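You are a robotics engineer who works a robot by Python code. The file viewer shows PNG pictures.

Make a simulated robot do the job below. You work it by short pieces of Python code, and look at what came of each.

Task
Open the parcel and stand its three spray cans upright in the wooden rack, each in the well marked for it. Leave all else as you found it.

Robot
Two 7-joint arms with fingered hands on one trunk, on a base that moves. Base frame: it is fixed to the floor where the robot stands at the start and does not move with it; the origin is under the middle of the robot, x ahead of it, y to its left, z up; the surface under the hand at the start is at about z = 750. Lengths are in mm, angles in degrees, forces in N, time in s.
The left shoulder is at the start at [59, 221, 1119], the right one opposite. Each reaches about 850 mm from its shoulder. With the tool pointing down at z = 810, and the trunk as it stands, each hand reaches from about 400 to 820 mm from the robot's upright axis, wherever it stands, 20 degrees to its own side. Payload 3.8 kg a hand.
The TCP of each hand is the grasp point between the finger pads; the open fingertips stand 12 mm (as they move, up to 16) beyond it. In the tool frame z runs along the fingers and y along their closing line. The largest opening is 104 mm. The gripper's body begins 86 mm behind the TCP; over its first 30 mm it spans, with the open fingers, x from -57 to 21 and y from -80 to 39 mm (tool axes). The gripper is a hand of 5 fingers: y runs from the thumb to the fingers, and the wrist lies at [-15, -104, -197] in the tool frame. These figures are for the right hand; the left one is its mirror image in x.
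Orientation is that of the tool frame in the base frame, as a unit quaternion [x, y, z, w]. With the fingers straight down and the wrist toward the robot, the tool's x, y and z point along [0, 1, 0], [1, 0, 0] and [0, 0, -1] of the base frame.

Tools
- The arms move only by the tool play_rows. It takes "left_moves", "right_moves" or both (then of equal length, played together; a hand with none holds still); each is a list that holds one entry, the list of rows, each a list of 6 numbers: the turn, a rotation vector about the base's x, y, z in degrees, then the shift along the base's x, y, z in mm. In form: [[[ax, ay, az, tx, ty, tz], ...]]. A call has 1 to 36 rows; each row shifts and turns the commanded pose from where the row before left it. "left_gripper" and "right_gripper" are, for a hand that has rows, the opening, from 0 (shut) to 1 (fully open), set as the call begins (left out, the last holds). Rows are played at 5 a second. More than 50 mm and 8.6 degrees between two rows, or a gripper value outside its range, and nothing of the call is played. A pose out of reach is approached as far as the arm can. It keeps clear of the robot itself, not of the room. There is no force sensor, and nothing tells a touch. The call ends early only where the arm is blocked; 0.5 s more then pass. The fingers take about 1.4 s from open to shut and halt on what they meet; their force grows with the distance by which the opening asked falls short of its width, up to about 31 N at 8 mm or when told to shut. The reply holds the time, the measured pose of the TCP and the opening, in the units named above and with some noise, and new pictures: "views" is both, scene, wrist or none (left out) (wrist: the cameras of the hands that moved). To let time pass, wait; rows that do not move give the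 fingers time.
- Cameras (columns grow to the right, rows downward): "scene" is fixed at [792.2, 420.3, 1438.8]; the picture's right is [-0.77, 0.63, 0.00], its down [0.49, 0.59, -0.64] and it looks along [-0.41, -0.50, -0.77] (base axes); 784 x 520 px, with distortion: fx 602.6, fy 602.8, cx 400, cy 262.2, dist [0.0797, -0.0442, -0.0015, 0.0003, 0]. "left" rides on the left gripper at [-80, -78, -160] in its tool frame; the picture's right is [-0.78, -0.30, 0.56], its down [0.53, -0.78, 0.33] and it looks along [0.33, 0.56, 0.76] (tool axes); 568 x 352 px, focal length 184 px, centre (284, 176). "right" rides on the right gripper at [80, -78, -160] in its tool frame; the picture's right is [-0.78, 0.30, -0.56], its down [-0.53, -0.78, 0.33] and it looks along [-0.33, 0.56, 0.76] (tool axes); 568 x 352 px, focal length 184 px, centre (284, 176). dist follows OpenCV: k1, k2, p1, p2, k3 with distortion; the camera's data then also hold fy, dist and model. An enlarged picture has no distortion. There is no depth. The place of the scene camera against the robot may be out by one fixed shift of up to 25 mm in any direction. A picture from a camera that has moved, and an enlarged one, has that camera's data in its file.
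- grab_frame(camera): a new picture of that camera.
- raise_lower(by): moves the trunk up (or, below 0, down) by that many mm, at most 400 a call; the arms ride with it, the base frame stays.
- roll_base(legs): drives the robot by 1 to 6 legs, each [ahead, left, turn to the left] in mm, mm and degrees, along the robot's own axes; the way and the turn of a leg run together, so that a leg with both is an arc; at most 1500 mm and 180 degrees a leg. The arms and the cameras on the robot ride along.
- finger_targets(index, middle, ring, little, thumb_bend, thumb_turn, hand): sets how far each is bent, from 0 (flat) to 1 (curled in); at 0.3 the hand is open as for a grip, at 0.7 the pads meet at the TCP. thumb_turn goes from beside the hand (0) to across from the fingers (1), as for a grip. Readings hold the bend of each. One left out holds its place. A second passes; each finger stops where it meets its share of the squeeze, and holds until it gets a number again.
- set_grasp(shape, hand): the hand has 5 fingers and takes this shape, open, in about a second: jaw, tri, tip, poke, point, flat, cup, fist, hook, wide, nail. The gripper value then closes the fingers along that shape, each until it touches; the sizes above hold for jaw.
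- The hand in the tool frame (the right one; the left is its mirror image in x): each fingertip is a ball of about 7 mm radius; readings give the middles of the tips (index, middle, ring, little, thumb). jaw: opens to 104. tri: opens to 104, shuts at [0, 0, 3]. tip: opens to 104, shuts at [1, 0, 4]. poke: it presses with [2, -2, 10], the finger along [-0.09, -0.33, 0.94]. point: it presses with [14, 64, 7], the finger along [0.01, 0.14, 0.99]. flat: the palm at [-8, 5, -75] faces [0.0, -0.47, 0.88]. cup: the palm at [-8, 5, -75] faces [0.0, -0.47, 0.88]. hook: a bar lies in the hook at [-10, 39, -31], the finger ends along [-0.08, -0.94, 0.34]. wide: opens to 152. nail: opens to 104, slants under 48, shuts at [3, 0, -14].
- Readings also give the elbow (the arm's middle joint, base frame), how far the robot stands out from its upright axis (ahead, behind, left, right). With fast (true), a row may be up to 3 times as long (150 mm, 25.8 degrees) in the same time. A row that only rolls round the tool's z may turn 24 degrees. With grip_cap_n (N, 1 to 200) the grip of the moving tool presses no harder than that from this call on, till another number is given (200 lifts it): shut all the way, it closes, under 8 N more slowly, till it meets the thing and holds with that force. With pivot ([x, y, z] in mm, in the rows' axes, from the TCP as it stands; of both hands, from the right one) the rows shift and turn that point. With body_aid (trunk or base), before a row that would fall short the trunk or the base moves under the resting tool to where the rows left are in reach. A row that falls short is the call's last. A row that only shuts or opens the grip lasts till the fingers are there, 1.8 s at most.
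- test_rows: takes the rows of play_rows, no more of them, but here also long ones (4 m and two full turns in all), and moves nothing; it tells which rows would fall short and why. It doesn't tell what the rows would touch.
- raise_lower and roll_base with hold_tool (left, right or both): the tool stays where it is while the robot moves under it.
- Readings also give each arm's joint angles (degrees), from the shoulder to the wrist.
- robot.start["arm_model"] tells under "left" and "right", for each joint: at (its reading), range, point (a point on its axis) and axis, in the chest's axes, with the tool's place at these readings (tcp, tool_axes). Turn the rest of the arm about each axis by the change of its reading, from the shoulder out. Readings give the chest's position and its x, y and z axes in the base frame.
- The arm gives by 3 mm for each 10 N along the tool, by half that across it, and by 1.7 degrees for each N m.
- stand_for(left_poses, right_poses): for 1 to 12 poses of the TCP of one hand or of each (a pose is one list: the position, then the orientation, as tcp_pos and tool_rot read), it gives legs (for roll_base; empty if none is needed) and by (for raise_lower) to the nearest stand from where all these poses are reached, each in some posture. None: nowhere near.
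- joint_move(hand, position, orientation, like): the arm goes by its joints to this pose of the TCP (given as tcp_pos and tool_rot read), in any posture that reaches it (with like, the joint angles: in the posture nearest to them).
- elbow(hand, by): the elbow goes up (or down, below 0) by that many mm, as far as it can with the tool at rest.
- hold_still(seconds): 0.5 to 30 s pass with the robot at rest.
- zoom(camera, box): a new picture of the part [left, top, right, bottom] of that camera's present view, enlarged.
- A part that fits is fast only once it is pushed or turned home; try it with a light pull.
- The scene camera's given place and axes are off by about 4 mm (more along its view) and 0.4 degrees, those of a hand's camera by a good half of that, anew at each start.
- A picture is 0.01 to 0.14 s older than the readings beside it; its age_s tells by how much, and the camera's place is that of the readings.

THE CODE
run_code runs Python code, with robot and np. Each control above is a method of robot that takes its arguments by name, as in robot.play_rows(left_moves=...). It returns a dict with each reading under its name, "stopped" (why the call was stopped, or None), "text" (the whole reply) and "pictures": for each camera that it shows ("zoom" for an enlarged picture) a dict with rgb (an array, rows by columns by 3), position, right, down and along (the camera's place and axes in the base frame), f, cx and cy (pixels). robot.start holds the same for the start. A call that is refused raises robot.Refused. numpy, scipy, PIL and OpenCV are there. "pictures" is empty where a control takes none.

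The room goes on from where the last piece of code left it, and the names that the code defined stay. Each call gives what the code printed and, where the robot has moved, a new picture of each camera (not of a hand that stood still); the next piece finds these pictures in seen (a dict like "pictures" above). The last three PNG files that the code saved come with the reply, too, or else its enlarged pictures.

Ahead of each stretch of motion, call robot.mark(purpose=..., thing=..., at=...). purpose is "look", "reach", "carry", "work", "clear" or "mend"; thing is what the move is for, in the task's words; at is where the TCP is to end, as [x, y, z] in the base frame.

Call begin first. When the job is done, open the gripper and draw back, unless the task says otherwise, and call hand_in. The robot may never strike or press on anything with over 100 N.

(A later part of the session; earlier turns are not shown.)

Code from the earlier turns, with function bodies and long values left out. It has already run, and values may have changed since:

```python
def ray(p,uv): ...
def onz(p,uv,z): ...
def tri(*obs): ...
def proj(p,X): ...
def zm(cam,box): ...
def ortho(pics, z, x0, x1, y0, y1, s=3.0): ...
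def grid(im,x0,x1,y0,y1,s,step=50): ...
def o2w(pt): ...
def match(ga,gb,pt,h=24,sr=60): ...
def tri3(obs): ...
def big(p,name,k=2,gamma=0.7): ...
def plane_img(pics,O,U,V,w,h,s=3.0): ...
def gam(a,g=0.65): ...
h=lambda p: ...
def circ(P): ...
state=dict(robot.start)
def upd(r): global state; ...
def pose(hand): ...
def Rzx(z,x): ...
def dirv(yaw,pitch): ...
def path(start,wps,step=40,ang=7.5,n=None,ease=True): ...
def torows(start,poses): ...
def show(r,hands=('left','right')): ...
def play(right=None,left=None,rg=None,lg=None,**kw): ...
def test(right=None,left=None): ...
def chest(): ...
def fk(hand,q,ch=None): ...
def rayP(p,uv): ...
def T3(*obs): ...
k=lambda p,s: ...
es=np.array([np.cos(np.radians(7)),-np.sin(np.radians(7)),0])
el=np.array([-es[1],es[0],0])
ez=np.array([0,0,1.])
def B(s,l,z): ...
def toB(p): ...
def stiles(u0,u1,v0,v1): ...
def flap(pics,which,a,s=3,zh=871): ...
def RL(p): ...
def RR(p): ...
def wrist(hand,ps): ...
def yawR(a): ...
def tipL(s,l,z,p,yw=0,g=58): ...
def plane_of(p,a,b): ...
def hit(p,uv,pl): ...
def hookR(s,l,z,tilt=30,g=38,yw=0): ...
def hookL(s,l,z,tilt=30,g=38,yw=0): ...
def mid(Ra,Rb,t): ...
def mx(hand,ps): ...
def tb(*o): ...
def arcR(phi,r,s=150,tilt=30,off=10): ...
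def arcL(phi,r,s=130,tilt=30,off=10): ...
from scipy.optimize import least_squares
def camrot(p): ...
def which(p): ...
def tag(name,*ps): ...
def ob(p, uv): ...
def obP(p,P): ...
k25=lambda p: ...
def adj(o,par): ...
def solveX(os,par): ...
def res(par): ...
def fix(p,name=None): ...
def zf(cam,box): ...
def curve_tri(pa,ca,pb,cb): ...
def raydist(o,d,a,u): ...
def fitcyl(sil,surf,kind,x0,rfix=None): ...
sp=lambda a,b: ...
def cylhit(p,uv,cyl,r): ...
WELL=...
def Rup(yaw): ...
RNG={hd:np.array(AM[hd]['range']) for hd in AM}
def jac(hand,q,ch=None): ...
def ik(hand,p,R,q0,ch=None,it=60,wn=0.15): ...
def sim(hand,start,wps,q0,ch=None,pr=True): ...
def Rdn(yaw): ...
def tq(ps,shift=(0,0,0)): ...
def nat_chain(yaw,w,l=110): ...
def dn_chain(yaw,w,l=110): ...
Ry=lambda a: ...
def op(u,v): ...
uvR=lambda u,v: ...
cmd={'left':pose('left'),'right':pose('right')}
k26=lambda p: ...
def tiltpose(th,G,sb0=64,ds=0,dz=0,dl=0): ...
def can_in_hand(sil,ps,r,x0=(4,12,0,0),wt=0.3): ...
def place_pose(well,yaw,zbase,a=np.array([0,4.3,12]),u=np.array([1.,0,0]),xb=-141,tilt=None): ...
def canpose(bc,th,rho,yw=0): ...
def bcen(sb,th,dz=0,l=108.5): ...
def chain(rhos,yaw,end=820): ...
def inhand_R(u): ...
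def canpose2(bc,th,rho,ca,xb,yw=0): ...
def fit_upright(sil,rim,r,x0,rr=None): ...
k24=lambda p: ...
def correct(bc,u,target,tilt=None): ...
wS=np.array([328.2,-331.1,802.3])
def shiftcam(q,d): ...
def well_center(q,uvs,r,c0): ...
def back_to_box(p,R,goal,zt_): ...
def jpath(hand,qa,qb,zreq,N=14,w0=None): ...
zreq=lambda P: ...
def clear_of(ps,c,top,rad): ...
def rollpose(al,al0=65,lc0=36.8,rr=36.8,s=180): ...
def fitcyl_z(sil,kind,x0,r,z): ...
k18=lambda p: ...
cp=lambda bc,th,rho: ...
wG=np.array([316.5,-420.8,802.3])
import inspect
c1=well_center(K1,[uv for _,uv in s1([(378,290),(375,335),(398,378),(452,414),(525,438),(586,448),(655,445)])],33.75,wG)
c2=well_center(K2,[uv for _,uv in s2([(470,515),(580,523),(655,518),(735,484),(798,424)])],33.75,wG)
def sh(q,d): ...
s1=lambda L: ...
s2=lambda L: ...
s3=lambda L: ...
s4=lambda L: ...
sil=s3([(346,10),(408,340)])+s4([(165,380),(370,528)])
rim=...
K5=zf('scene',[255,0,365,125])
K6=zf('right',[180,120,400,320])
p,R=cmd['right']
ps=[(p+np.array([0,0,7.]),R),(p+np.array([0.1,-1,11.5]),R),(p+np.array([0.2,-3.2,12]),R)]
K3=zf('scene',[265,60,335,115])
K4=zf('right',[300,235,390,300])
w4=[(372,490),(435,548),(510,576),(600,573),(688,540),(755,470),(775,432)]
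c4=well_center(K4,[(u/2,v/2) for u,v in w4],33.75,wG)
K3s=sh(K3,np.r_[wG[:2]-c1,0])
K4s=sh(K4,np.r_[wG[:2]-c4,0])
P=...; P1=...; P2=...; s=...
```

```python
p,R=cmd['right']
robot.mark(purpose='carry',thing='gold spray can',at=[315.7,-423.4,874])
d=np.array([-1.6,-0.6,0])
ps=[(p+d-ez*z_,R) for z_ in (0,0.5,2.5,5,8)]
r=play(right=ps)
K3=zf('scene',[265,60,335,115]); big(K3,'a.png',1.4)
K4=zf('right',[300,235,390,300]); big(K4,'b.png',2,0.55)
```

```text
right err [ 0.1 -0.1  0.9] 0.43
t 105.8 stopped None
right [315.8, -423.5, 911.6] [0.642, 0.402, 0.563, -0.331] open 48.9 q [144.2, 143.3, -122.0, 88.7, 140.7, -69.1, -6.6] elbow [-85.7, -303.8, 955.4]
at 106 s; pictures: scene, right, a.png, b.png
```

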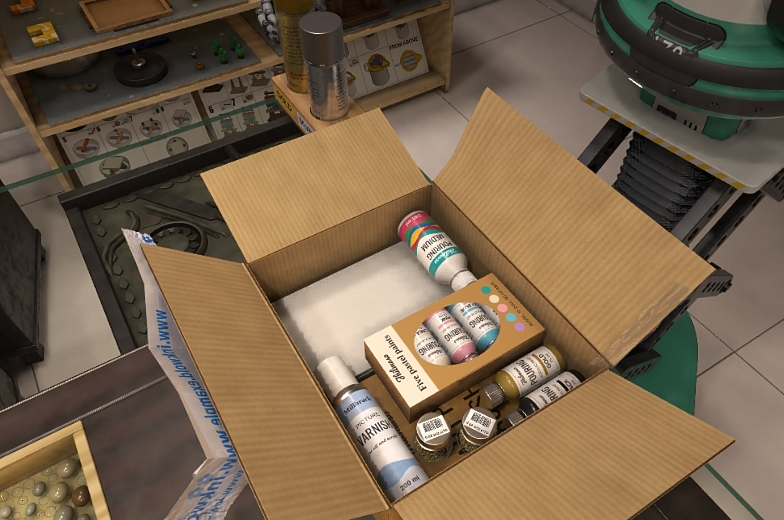

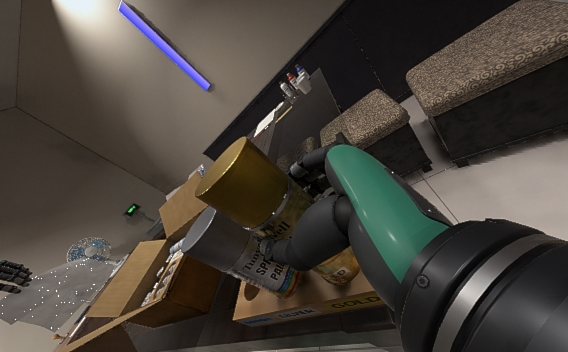

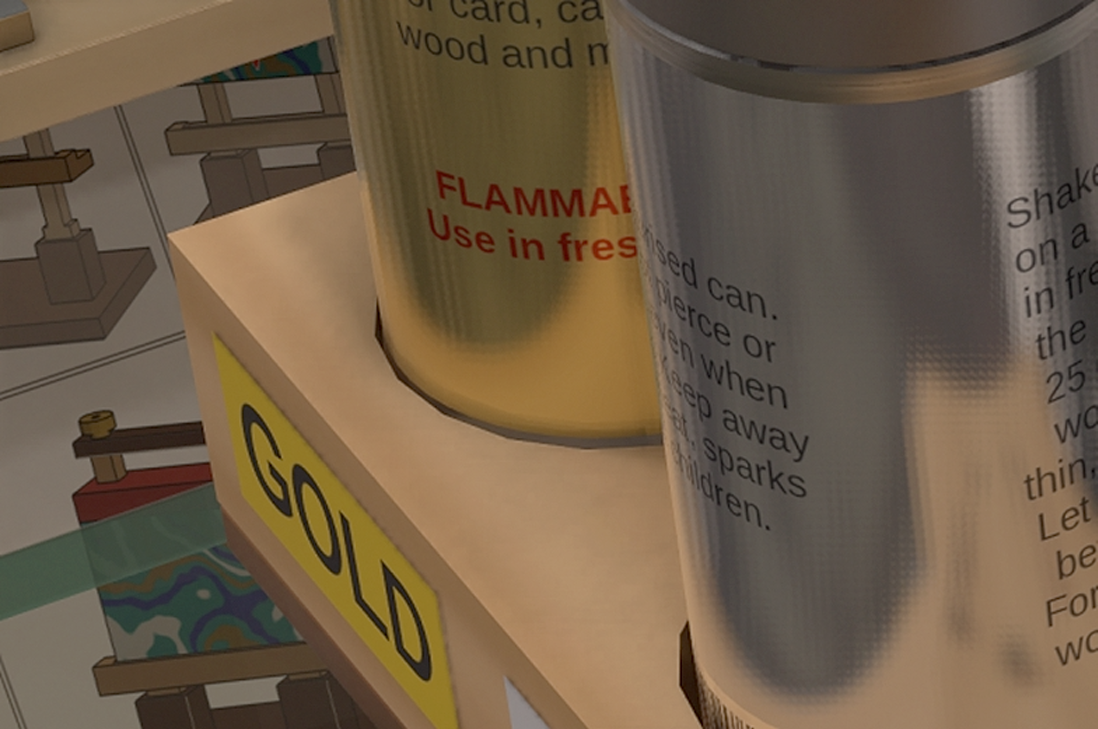

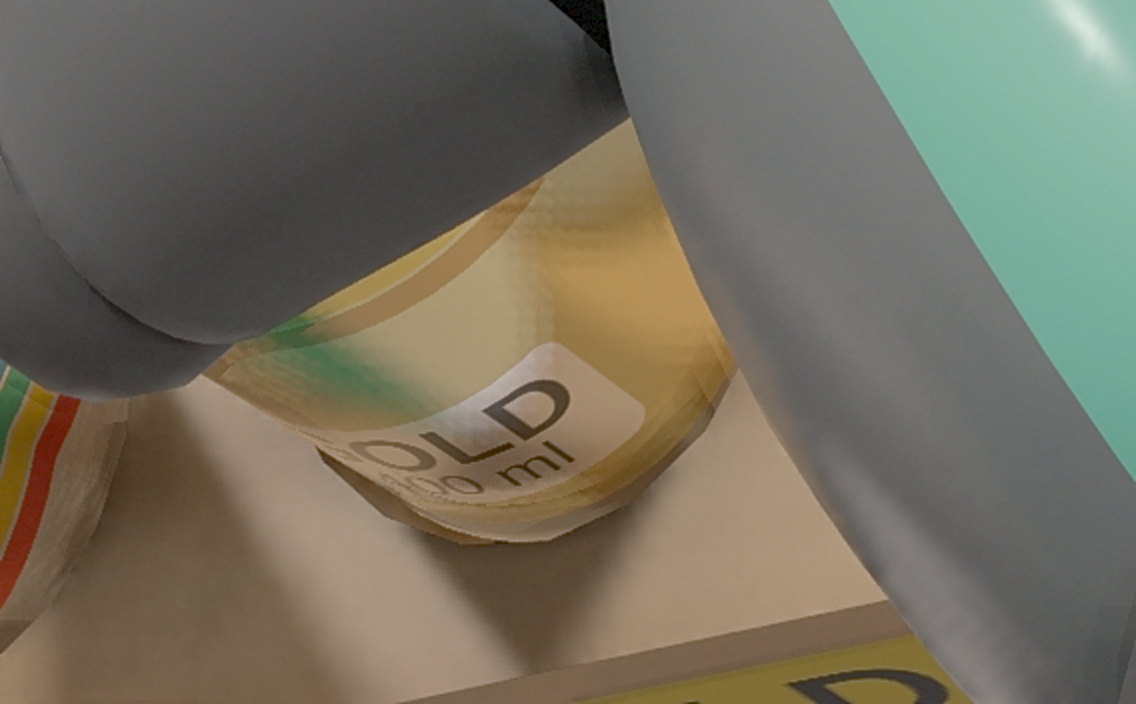

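```python
p,R=cmd['right']
ps=[(p-ez*z_+np.array([0,0.5,0])*min(1,z_/10),R) for z_ in (4,10,17,24,30,34,37,38.5)]
r=play(right=ps)
K3=zf('scene',[255,0,365,125]); big(K3,'a.png',1.4)
K4=zf('right',[180,120,400,320]); big(K4,'b.png',2,0.55)
```

```text
right err [0.5 0.4 3.4] 0.17
t 107.7 stopped None
right [316.2, -422.5, 875.6] [0.64, 0.404, 0.563, -0.331] open 48.9 q [147.5, 143.9, -126.5, 84.0, 140.2, -70.4, -11.6] elbow [-77.1, -302.5, 943.6]
at 108 s; pictures: scene, right, a.png, b.png
```

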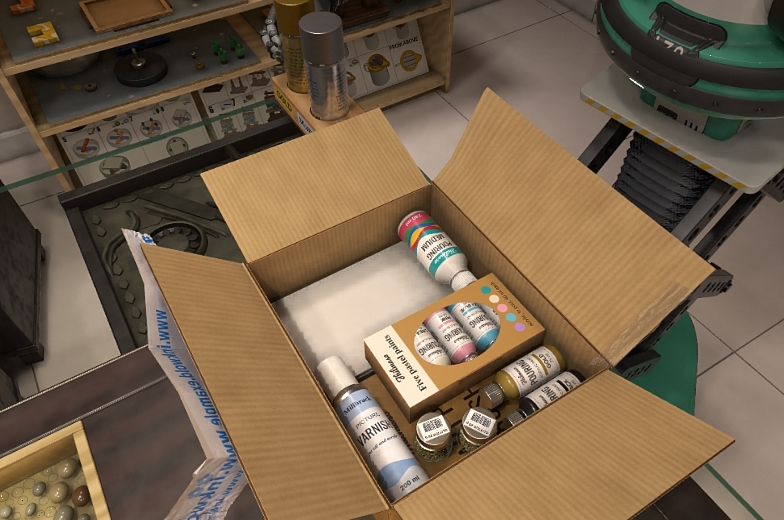

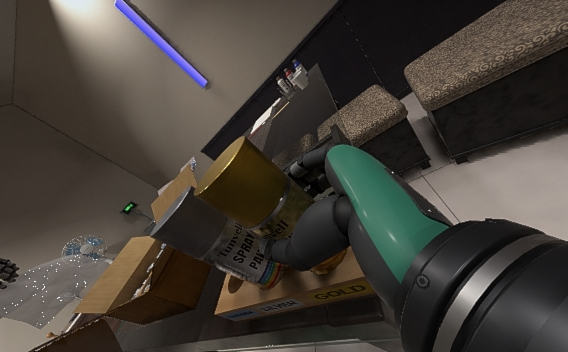

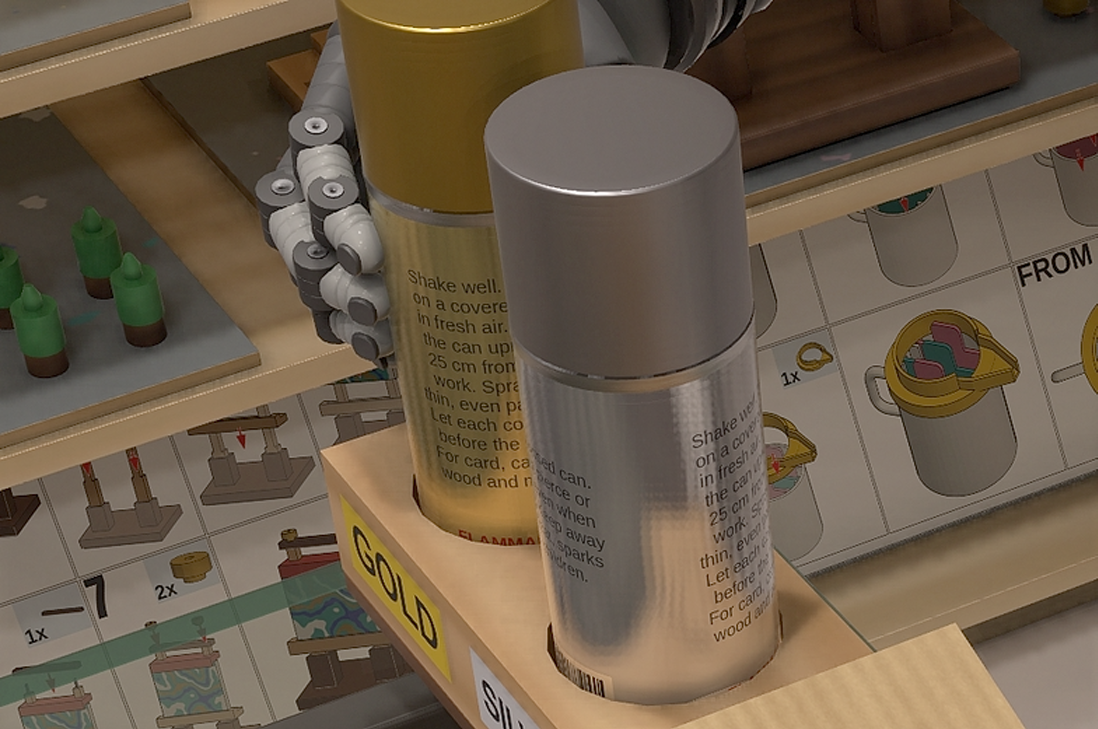

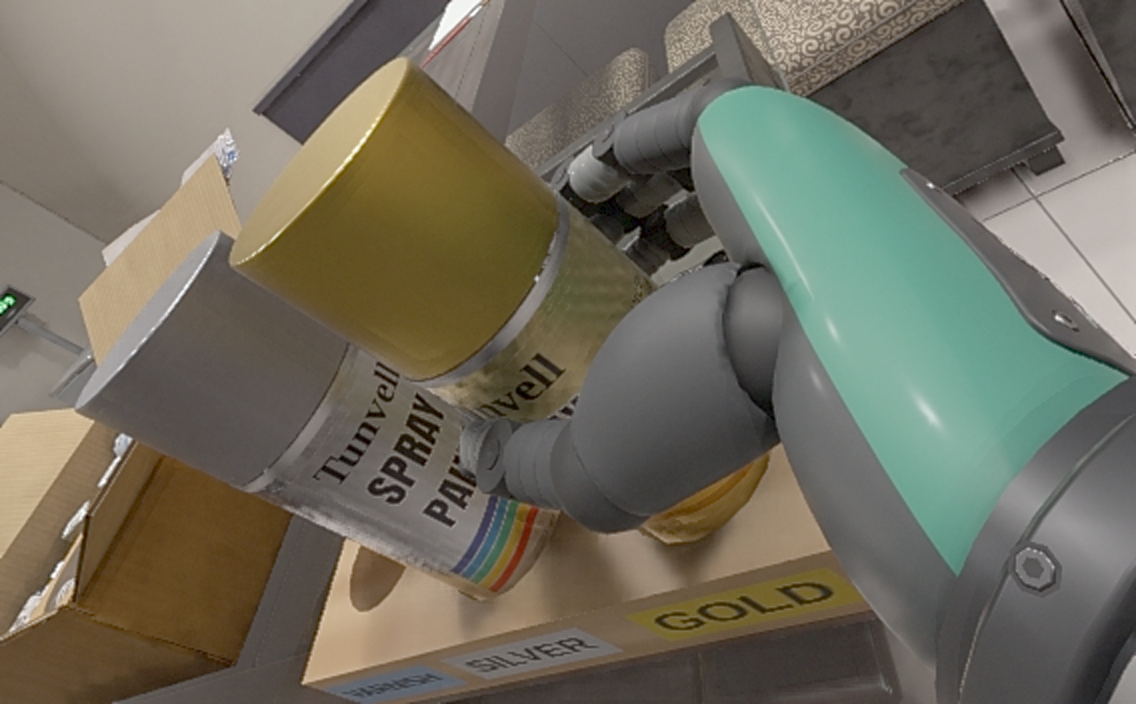

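```python
V1=zf('scene',[280,330,480,510]); big(V1,'a.png',2,0.7)
print(V1['rgb'].shape)
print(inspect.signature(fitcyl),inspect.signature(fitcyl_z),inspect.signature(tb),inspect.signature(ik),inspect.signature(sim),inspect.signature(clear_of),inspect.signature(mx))
print(RNG['right'])
print(robot.start['arm_model']['right'])
```

```text
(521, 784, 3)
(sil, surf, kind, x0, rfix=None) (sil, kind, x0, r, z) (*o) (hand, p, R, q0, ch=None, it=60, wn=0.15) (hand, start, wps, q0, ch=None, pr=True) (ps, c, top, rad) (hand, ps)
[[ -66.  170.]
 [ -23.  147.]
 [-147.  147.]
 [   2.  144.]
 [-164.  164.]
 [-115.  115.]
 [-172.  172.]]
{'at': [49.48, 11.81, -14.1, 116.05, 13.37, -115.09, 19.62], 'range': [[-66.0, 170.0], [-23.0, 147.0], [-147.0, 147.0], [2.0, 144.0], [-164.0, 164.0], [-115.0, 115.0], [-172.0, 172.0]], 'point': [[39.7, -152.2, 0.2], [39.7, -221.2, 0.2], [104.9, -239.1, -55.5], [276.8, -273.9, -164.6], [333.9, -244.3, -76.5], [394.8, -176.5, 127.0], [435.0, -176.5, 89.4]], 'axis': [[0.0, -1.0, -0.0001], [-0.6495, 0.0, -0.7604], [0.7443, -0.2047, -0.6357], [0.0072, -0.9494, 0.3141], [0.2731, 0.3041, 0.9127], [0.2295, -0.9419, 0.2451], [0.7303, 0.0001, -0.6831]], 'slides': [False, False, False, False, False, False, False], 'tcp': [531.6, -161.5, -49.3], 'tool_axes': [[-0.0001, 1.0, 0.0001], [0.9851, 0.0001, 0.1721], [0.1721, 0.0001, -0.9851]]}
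at 108 s; pictures: a.png
```

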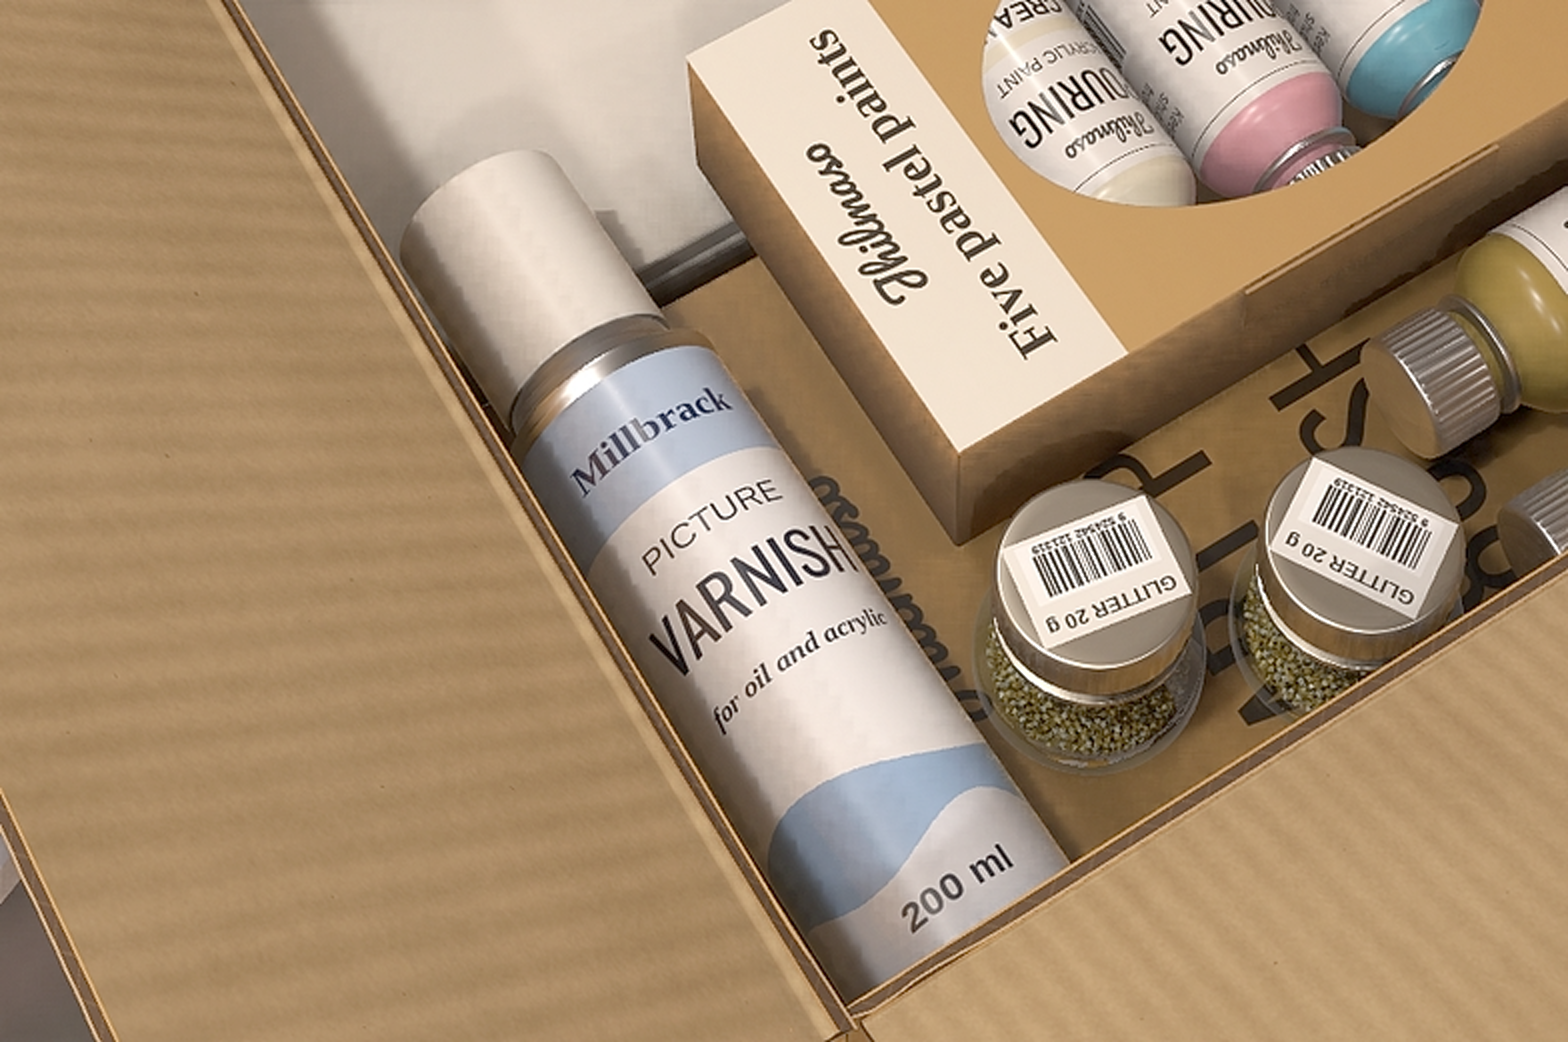

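```python
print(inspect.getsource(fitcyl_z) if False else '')
v=lambda u,w:(u/2,w/2)
def rs(q,uv): 
    o,d=ray(q,uv);return toB(o),toB(o+d)-toB(o)
for name,uvs,z_ in [('wall top',[(215,0),(520,455),(848,1015)],866),('set top',[(688,57),(960,452),(1127,350)],832),('set bottom',[(697,163),(958,543)],793),('jar lid',[(1098,575)],838),('jar base',[(975,690),(1085,775)],793),('left wall top',[(860,1012),(1560,555)],866)]:
    print(name,[toB(onz(V1,v(*uv),z_)).round(1) for uv in uvs])
def axis_s(uv,r,z,side):
    o,d=rs(V1,v(*uv));d=d/np.linalg.norm(d)
    n=np.array([d[2],0,-d[0]]);n/=np.linalg.norm(n)
    # point (s,z) with n.(p-o)=±r
    out=[]
    for sg in(1,-1):
        s_=o[0]+(sg*r-n[2]*(z-o[2]))/n[0];out.append(round(s_,1))
    return out
for z_ in (813,815,817):
    print(z_,'body near',axis_s((720,355),22.3,z_,0),axis_s((1068,860),22.3,z_,0),'cap near',axis_s((550,157),17.5,z_,0),axis_s((662,315),17.5,z_,0),'cap far',axis_s((402,255),17.5,z_,0),axis_s((505,410),17.5,z_,0))
print('cap end top',toB(onz(V1,v(470,168),832.5)),'cap/shoulder',toB(onz(V1,v(575,340),832.5)),'body start',toB(onz(V1,v(610,370),837)))
```

```text
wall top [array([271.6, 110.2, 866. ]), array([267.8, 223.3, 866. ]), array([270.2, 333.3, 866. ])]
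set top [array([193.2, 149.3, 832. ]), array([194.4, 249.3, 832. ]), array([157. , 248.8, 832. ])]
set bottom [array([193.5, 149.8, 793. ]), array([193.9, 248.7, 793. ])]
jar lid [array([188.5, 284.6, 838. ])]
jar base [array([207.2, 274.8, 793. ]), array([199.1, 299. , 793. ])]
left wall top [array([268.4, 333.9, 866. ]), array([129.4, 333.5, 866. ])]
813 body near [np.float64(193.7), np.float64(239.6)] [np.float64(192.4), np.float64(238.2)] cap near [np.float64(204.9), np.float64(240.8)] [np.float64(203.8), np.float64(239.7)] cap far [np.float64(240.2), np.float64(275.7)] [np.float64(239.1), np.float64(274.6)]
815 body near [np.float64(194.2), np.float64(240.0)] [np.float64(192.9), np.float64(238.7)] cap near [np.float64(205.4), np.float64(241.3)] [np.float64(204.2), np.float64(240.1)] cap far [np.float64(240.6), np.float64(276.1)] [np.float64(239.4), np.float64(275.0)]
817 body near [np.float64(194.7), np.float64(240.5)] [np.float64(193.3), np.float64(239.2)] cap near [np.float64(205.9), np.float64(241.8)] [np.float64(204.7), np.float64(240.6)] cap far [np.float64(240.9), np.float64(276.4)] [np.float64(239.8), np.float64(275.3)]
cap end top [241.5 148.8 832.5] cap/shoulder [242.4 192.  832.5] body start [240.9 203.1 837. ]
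at 108 s; pictures: none, as the robot has not moved
```

```python
p,R=pose('right')
def ontool(q,uv,x):
    o,d=ray(q,uv);o=R.inv().apply(o-p);d=R.inv().apply(d);return (o+d*(x-o[0])/d[0]).round(1)
for uv,x in [((316,125),15),((333,190),15),((357,245),8),((283,187),-2),((316,250),-2),((365,300),-10)]:
    print(uv,ontool(K3,(uv[0]/1.4,uv[1]/1.4),x))
for uv,x in [((603,143),15),((588,185),8),((492,460),9),((755,325),12)]:
    print('h',uv,ontool(K4,(uv[0]/2,uv[1]/2),x))
print({k_:v for k_,v in state.items() if 'right' in k_} if isinstance(state,dict) else state)
print(R.as_matrix().round(2))
V2=zf('scene',[250,200,470,380]); big(V2,'a.png',2,0.7)
K6=zf('right',[220,130,420,320]); big(K6,'b.png',2.4,0.5)
```

```text
(316, 125) [ 15.   43.7 -43.4]
(333, 190) [ 15.   41.9 -14.1]
(357, 245) [ 8.  37.5  1.4]
(283, 187) [ -2.   55.5 -39.9]
(316, 250) [ -2.   49.  -10.9]
(365, 300) [-10.   37.4   2.4]
h (603, 143) [ 15.   41.4 -33.8]
h (588, 185) [  8.   37.3 -19.6]
h (492, 460) [  9.  -44.8 -19.2]
h (755, 325) [ 12.  -27.9 -94.4]
{'right_tcp_pos': [316.2, -422.5, 875.6], 'right_tool_rot': [0.64, 0.404, 0.563, -0.331], 'right_opening': 48.9, 'right_shape': 'jaw', 'right_bend': [0.48, 0.48, 0.49, 0.53, 0.55, 1.0], 'right_fingertips': [[5.2, 35.6, 3.7], [-11.4, 36.6, 3.9], [-27.4, 35.4, -0.4], [-42.2, 31.1, -11.7], [0.9, -36.9, 3.0]], 'right_joint angles': [147.5, 143.9, -126.5, 84.0, 140.2, -70.4, -11.6], 'right_elbow': [-77.1, -302.5, 943.6], "right joints allow a turn about the tool's z of": [150.0, -50.0]}
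[[ 0.   0.9  0.5]
 [ 0.1 -0.5  0.9]
 [ 1.   0.  -0.1]]
at 108 s; pictures: a.png, b.png
```

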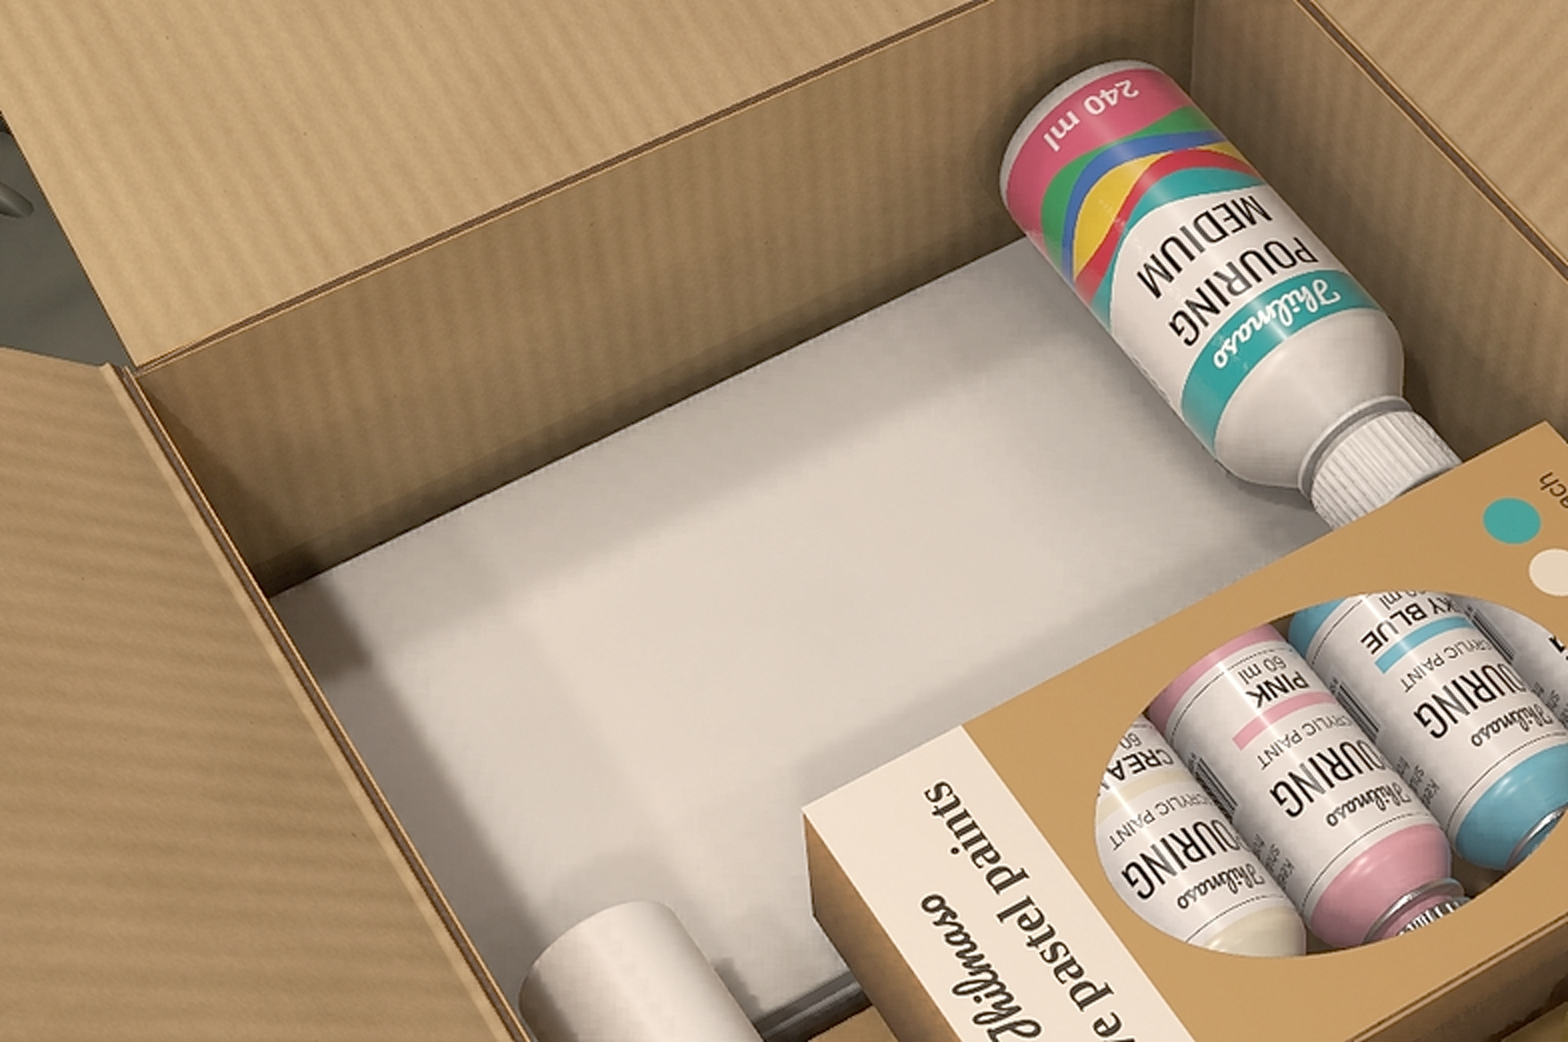

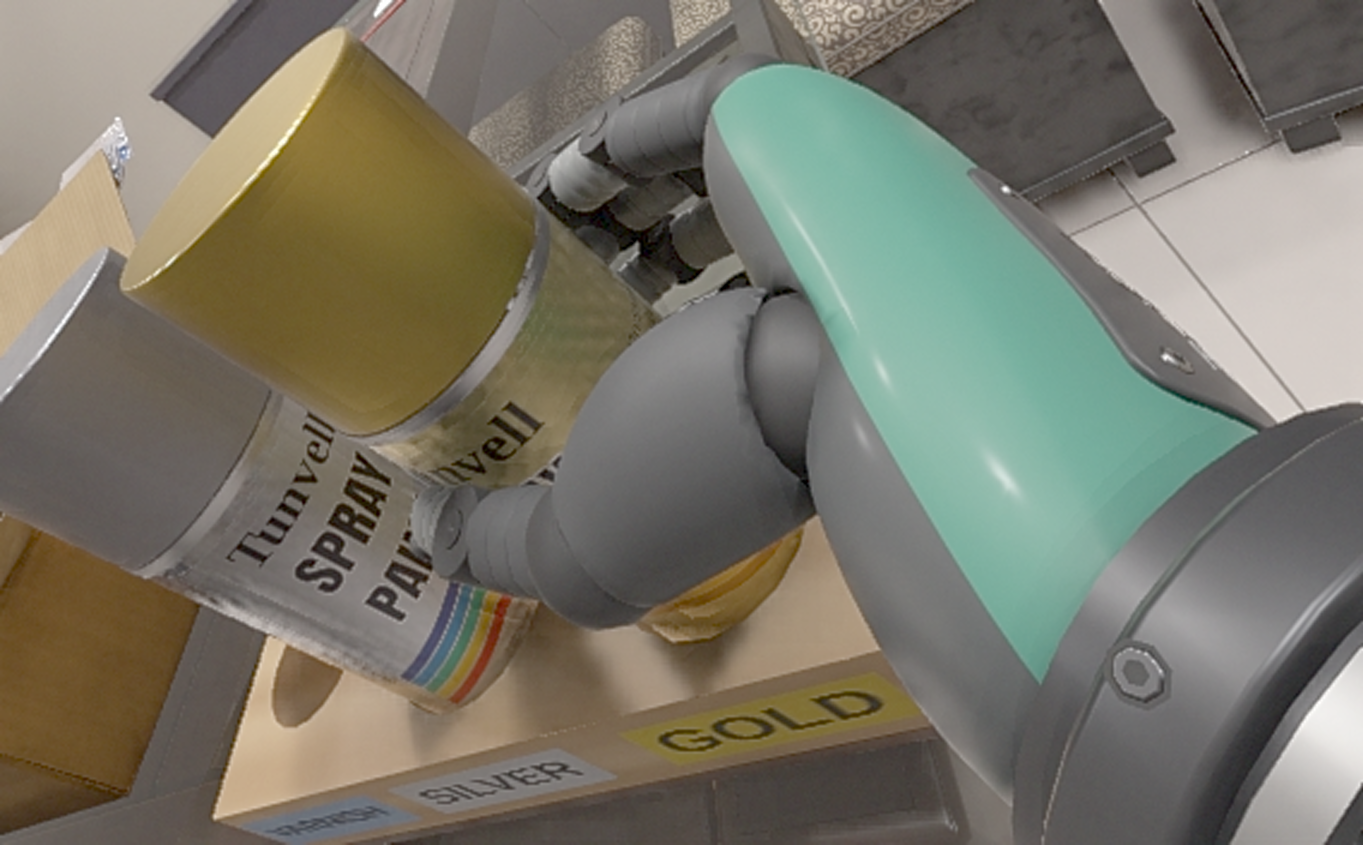

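```python
def Rcan(c,n,phi):
    c=np.array(c,float);c/=np.linalg.norm(c);n=np.array(n,float);n=n-c*(n@c);n/=np.linalg.norm(n);f=np.radians(phi)
    return Rzx(-n*np.cos(f)-c*np.sin(f),-c*np.cos(f)+n*np.sin(f))
def Rgr(rho,phi,psi=0):
    c=yawR(psi).apply(-el);s_=yawR(psi).apply(es)
    return Rcan(c,ez*np.cos(np.radians(rho))-s_*np.sin(np.radians(rho)),phi)
def Rpl(yaw,phi): return Rcan(ez,-dirv(yaw,0),phi)
wV=WELL['varnish']
print([k_ for k_ in state.keys()])
print(state.get('chest'), [ (k_,v) for k_,v in state.items() if 'chest' in k_])
q0=np.array([49.5,11.8,-14,116,13,-100,19.])
res=ik('right',B(217,115,810),Rgr(22,18),q0);print(res)
for yaw in(-15,-25,-35,-50):
    r=robot.stand_for(right_poses=[list(B(217,115,810))+list(Rgr(22,18).as_quat()),[wV[0],wV[1],862]+list(Rpl(yaw,18).as_quat()),[wV[0],wV[1],930]+list(Rpl(yaw,18).as_quat())]);print(yaw,r['text'][:300])
```

```text
['stopped', 'text', 't', 'left_tcp_pos', 'left_tool_rot', 'left_opening', 'left_shape', 'left_bend', 'left_fingertips', 'left_joint angles', 'left_elbow', 'right_tcp_pos', 'right_tool_rot', 'right_opening', 'right_shape', 'right_bend', 'right_fingertips', 'right_joint angles', 'right_elbow', 'trunk travel left (down, up)', 'robot x, y, heading', 'stands out', 'chest position', 'chest axes', 'pictures', 'arm_model', "right joints allow a turn about the tool's z of", "left joints allow a turn about the tool's z of"]
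None [('chest position', [20.6, 109.5, 1124.5]), ('chest axes', [[0.9848, 0.0003, -0.1739], [-0.0004, 1.0, -0.0005], [0.1739, 0.0005, 0.9848]])]
(array([ 22.4,  10.7, -26.2, 106.7,  -6.6, -55.1,  43.1]), np.float64(1.5583418786108402e-13), array([[  59.8,  -42.7, 1117.9],
       [  59.8, -111.7, 1117.9],
       [  78.2, -128. , 1033.8],
       [ 147.7, -153.1,  840.9],
       [ 244.8, -105.4,  855. ],
       [ 422.1,   -0.8,  940.5],
       [ 469.8,    7. ,  914.2]]))
-15 legs: []
by: 100.0
-25 legs: []
by: 100.0
-35 legs: []
by: 100.0
-50 legs: []
by: 100.0
at 108 s; pictures: scene
```

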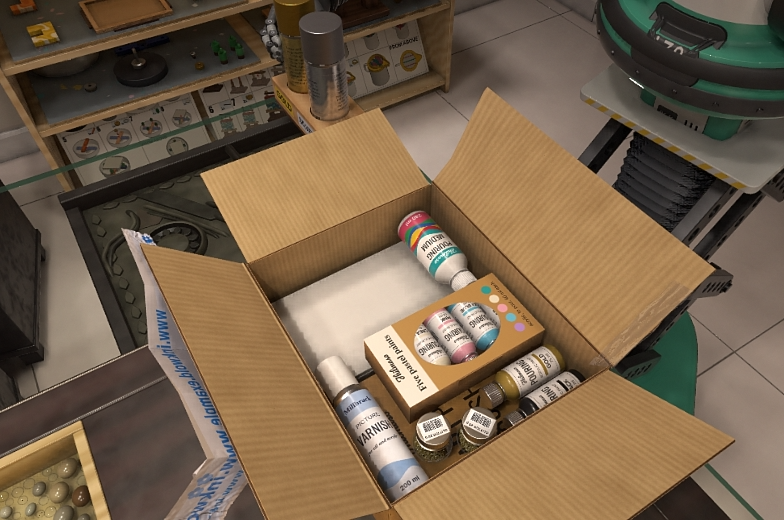

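```python
print(state['trunk travel left (down, up)'],state['stands out'])
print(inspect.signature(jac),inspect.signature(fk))
import dis
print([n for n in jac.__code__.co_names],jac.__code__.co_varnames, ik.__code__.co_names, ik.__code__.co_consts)
r=robot.test_rows(right_moves=[[[0,0,0,0,0,100]]]);print({k_:v for k_,v in r.items() if k_ not in('pictures',)})
```

```text
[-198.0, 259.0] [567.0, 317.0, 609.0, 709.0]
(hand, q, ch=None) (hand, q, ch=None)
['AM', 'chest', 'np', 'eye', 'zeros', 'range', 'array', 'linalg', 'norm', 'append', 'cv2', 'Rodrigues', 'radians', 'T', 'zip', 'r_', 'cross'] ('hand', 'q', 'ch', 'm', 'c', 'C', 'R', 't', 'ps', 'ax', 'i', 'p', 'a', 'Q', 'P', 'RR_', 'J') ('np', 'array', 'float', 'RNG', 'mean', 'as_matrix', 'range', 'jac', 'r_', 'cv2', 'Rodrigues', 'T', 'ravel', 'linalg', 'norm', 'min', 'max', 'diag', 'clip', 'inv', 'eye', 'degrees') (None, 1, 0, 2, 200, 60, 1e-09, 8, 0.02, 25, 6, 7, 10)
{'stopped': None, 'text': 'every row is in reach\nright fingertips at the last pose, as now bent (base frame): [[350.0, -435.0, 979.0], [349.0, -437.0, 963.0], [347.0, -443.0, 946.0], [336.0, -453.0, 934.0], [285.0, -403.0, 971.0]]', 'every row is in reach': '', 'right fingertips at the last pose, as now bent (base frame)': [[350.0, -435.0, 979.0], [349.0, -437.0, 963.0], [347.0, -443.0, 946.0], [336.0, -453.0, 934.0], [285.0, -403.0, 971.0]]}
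at 108 s; pictures: scene
```

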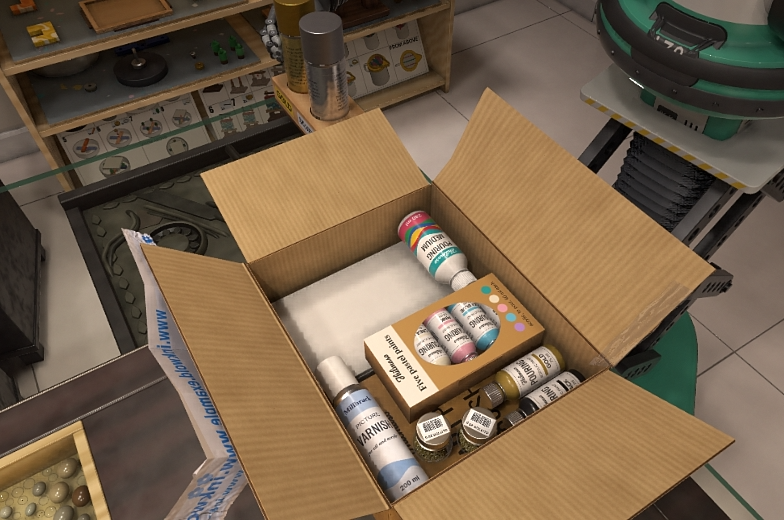

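```python
c0,C0=chest();print(c0,C0)
def segpts(a,b,n=12): return a+(b-a)*np.linspace(0,1,n)[:,None]
# obstacle point cloud
OB=[]
for l_ in np.linspace(0,334,24):
    for t in np.linspace(0,1,8):
        OB.append(B(-97*t,l_,866+99*t));OB.append(B(268+97*t,l_,866+99*t))
for s_ in np.linspace(0,266,20):
    for t in np.linspace(0,1,8):
        OB.append(B(s_,-137*t,866+34*t));OB.append(B(s_,334+137*t,866+34*t))
for w_ in (wS,wG):
    for a in np.linspace(0,2*np.pi,12):
        for z_ in (830,880,920,958): OB.append(np.array([w_[0]+32*np.cos(a),w_[1]+32*np.sin(a),z_]))
OB=np.array(OB)
from scipy.spatial import cKDTree
KD=cKDTree(OB)
def armclear(q,ch):
    P,R_,J,ps=jac('right',q,ch)
    pts=np.r_[segpts(ps[2],ps[3]),segpts(ps[3],ps[4]),segpts(ps[4],ps[5]),segpts(ps[5],ps[6],4)]
    return KD.query(pts)[0].min()
rng=np.random.default_rng(0)
def sols(p,R,ch,N=40):
    out=[];lo,hi=RNG['right'].T
    for i in range(N):
        q0=lo+(hi-lo)*rng.uniform(0.1,0.9,7)
        q,e,ps=ik('right',p,R,q0,ch,it=80,wn=0.0)
        if e<0.5: out.append((q,ps[3],armclear(q,ch),min((q-lo).min(),(hi-q).min())))
    return sorted(out,key=lambda o:o[1][2])
for dz in (0,180):
    ch=(c0+ez*dz,C0)
    for nm,(p_,R_) in dict(grip=(B(217,112,810),Rgr(20,18)),place=(np.array([wV[0],wV[1],862]),Rpl(-25,18))).items():
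        print('dz',dz,nm)
        for q,e,c_,m in sols(p_,R_,ch,24)[::2]: print('  ',q.round(0),e.round(0),'clear',round(c_),'margin',round(m))
```

```text
[  20.6  109.5 1124.5] [[ 1.  -0.   0.2]
 [ 0.   1.   0. ]
 [-0.2 -0.   1. ]]
dz 0 grip
   [ 21.   5. -21. 107.  -6. -57.  35.] [ 141. -126.  836.] clear 15 margin 28
   [ 15. -22.  -4. 107. -10. -53.   6.] [111.  -3. 850.] clear 4 margin 1
   [ 15. -23.  -3. 107. -10. -53.   4.] [111.   4. 853.] clear 4 margin 0
dz 0 place
dz 180 grip
   [ 14.  -8.  -8.  78.  -9. -24.  21.] [ 109.  -64. 1012.] clear 10 margin 15
   [ 14. -17.   1.  78.  -2. -23.   2.] [ 106.  -28. 1020.] clear 8 margin 6
   [ 14. -19.   3.  78.   0. -23.  -2.] [ 107.  -20. 1023.] clear 8 margin 4
   [ 14. -23.   8.  78.   4. -23. -12.] [ 108.   -1. 1030.] clear 12 margin 0
   [ 47.  29. -76.  78. 159.  39. -73.] [ 227. -226. 1086.] clear 73 margin 5
   [ 57.  30. -92.  78. -19. -42. 119.] [ 257. -230. 1116.] clear 73 margin 53
   [  78.   24. -123.   78.  -13.  -47.  143.] [ 311. -206. 1179.] clear 73 margin 24
dz 180 place
   [-19. -23.  47. 111. -92.  64.   2.] [ -56.  -18. 1045.] clear 134 margin 0
   [-46.  25.  13. 111. 164. -22. 140.] [-139. -242. 1126.] clear 134 margin 0
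   [-46.  29.  11. 111.  -5.  21. -49.] [-135. -257. 1134.] clear 134 margin 20
   [-48.  37.   7. 111.  21.  22. -70.] [-120. -292. 1152.] clear 134 margin 18
   [-12.  82. -55. 111. -93. -58.  72.] [  51. -397. 1230.] clear 134 margin 33
   [  33.   83. -103.  111.   91.   63. -108.] [  79. -398. 1236.] clear 134 margin 33
   [  73.   78. -147.  111.  -83.  -70.   73.] [ 117. -394. 1241.] clear 134 margin 0
at 108 s; pictures: none, as the robot has not moved
```

```python
p,R=cmd['right'];zt=R.apply([0,0,1]);zt[2]=0;zt/=np.linalg.norm(zt)
for back,up in((40,30),(55,40),(60,60),(12,186)):
    ps=path((p+ez*3,R),[(p+ez*8-zt*back*0.4,R),(p+ez*up-zt*back,R)],step=25)
    print(back,up,tq([(p+ez*3,R)]+ps))
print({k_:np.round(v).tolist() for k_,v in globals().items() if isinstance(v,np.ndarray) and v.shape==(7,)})
```

```text
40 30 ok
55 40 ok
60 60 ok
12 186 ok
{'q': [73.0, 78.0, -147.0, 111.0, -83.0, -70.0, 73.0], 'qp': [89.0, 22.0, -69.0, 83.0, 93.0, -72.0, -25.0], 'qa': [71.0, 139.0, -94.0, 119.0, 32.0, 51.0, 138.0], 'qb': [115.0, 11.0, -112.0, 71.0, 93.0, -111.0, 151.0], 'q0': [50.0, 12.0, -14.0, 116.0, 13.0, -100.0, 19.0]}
at 108 s; pictures: scene
```

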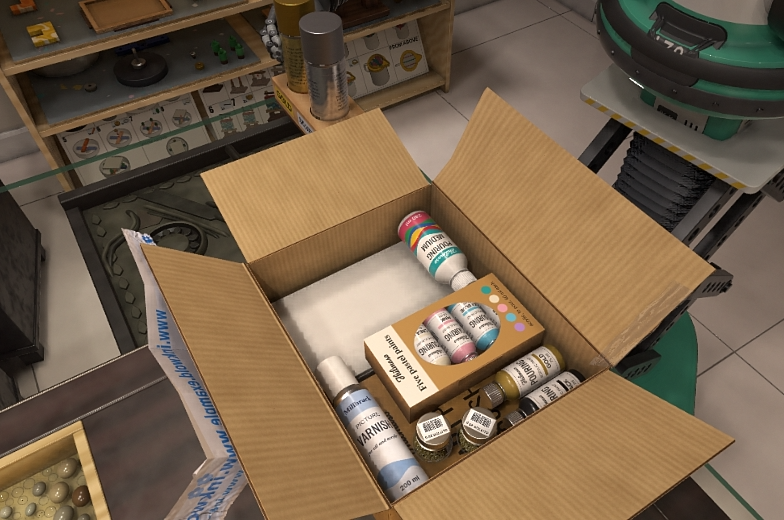

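```python
p,R=cmd['right']
end=p+ez*30-zt*52
robot.mark(purpose='clear',thing='gold spray can',at=list(end+ez*180))
p1=p+ez*3
ps=[(p1,R)]*3+path((p1,R),[(p+ez*8-zt*20,R),(end,R)],step=22)
r=play(right=ps,rg=0.76)
print(state['right_fingertips'])
```

```text
right err [-0.1  2.   1. ] 0.18
t 109.9 stopped None
right [291.8, -467.2, 903.2] [0.641, 0.404, 0.563, -0.331] open 78.9 q [146.4, 138.8, -121.0, 75.2, 142.4, -77.7, -10.5] elbow [-68.1, -324.6, 961.3]
[[5.9, 46.3, 3.9], [-10.7, 47.3, 4.3], [-27.8, 48.3, 0.3], [-42.3, 45.7, -13.4], [0.5, -48.1, 2.8]]
at 110 s; pictures: scene, right
```

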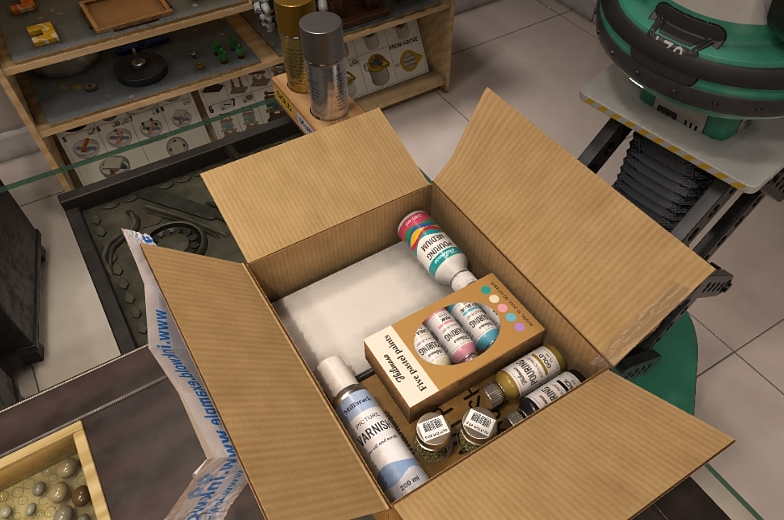

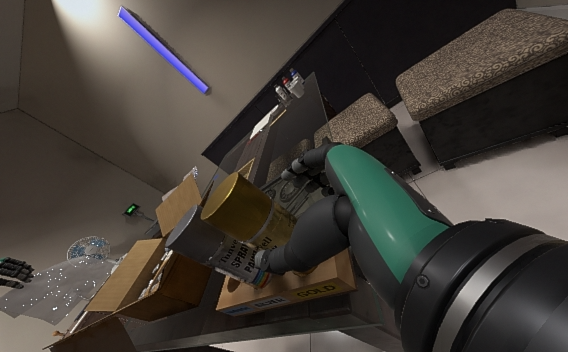

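```python
r=upd(robot.raise_lower(by=180));print(r['text'])
cmd={'left':pose('left'),'right':pose('right')}
c0,C0=chest()
```

```text
t: 110.9
left_tcp_pos: [495.4, 562.3, 1144.3]
left_tool_rot: [0.998, -0.06, 0.001, 0.001]
left_opening: 0.0
left_shape: jaw
left_bend: [0.69, 0.7, 0.72, 0.72, 0.69, 1.0]
left_fingertips: [[-6.5, 3.8, 4.1], [13.1, 5.4, 6.0], [26.7, -1.0, 0.8], [42.7, 2.2, -11.8], [0.1, -10.8, 3.2]]
left_joint angles: [-37.9, 136.1, 30.1, 34.3, 163.7, -115.5, -107.4]
left_elbow: [233.6, 523.4, 1262.4]
left hand out of reach, approached as far as the arm can: row 1
right_tcp_pos: [293.0, -469.4, 917.8]
right_tool_rot: [0.641, 0.404, 0.563, -0.331]
right_opening: 78.9
right_shape: jaw
right_bend: [0.4, 0.4, 0.39, 0.41, 0.4, 0.99]
right_fingertips: [[5.9, 46.3, 3.9], [-10.7, 47.3, 4.3], [-27.8, 48.3, 0.3], [-42.3, 45.7, -13.4], [0.5, -48.1, 2.8]]
right_joint angles: [146.1, 138.4, -121.4, 74.9, 142.2, -77.3, -10.2]
right_elbow: [-69.8, -326.3, 974.2]
trunk travel left (down, up): [-213.0, 243.0]
robot x, y, heading: [-1.2, 114.6, 0.0]
stands out: [568.0, 317.0, 609.0, 756.0]
chest position: [16.6, 109.6, 1138.3]
chest axes: [[0.9873, 0.0002, -0.1588], [-0.0002, 1.0, -0.0001], [0.1588, 0.0002, 0.9873]]
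at 111 s; pictures: scene, right, left
```

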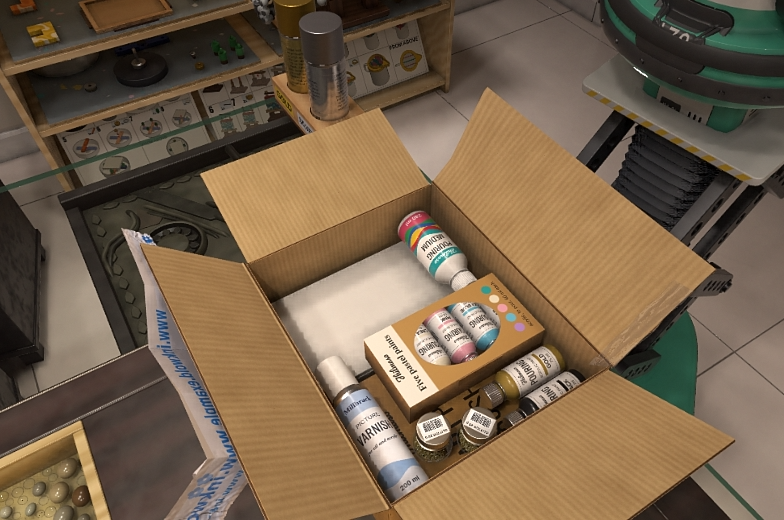

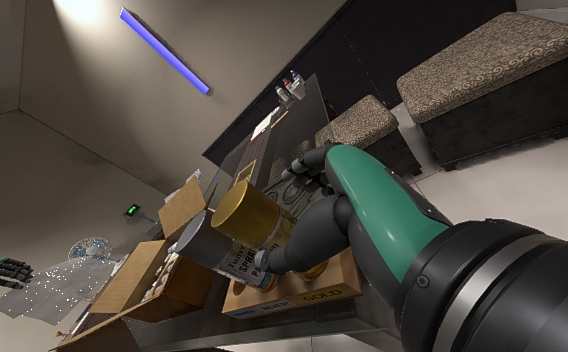

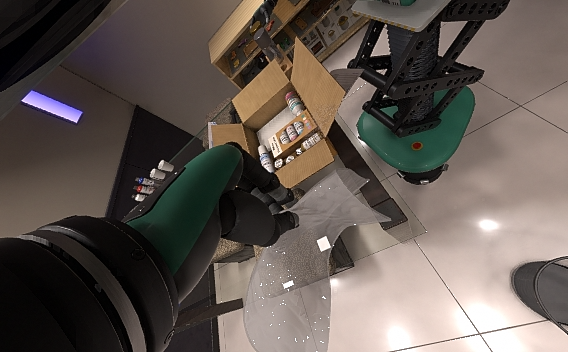

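```python
r=upd(robot.raise_lower(by=165,hold_tool='left'));print(r['text'])
cmd={'left':pose('left'),'right':pose('right')}
c0,C0=chest()
```

```text
t: 114.2
left_tcp_pos: [494.4, 560.7, 1143.8]
left_tool_rot: [0.998, -0.06, 0.002, 0.001]
left_opening: 0.0
left_shape: jaw
left_bend: [0.69, 0.7, 0.72, 0.72, 0.69, 1.0]
left_fingertips: [[-6.5, 3.8, 4.1], [13.1, 5.4, 6.0], [26.7, -1.0, 0.8], [42.7, 2.2, -11.8], [0.1, -10.8, 3.2]]
left_joint angles: [-65.8, 134.0, 33.8, 37.0, 163.9, -98.8, -117.1]
left_elbow: [220.0, 530.5, 1371.4]
right_tcp_pos: [291.7, -469.0, 1082.0]
right_tool_rot: [0.641, 0.404, 0.562, -0.332]
right_opening: 78.9
right_shape: jaw
right_bend: [0.4, 0.4, 0.39, 0.41, 0.4, 0.99]
right_fingertips: [[5.9, 46.3, 3.9], [-10.7, 47.3, 4.3], [-27.8, 48.3, 0.3], [-42.3, 45.7, -13.4], [0.5, -48.1, 2.8]]
right_joint angles: [149.1, 137.6, -125.6, 71.3, 134.7, -77.1, -8.2]
right_elbow: [-78.3, -326.2, 1127.2]
trunk travel left (down, up): [-378.0, 78.0]
robot x, y, heading: [-1.3, 114.6, 0.0]
stands out: [571.0, 317.0, 612.0, 756.0]
chest position: [-25.0, 109.7, 1308.9]
chest axes: [[0.9998, 0.0003, -0.0175], [-0.0003, 1.0, 0.0], [0.0175, 0.0, 0.9998]]
at 114 s; pictures: scene, right
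```

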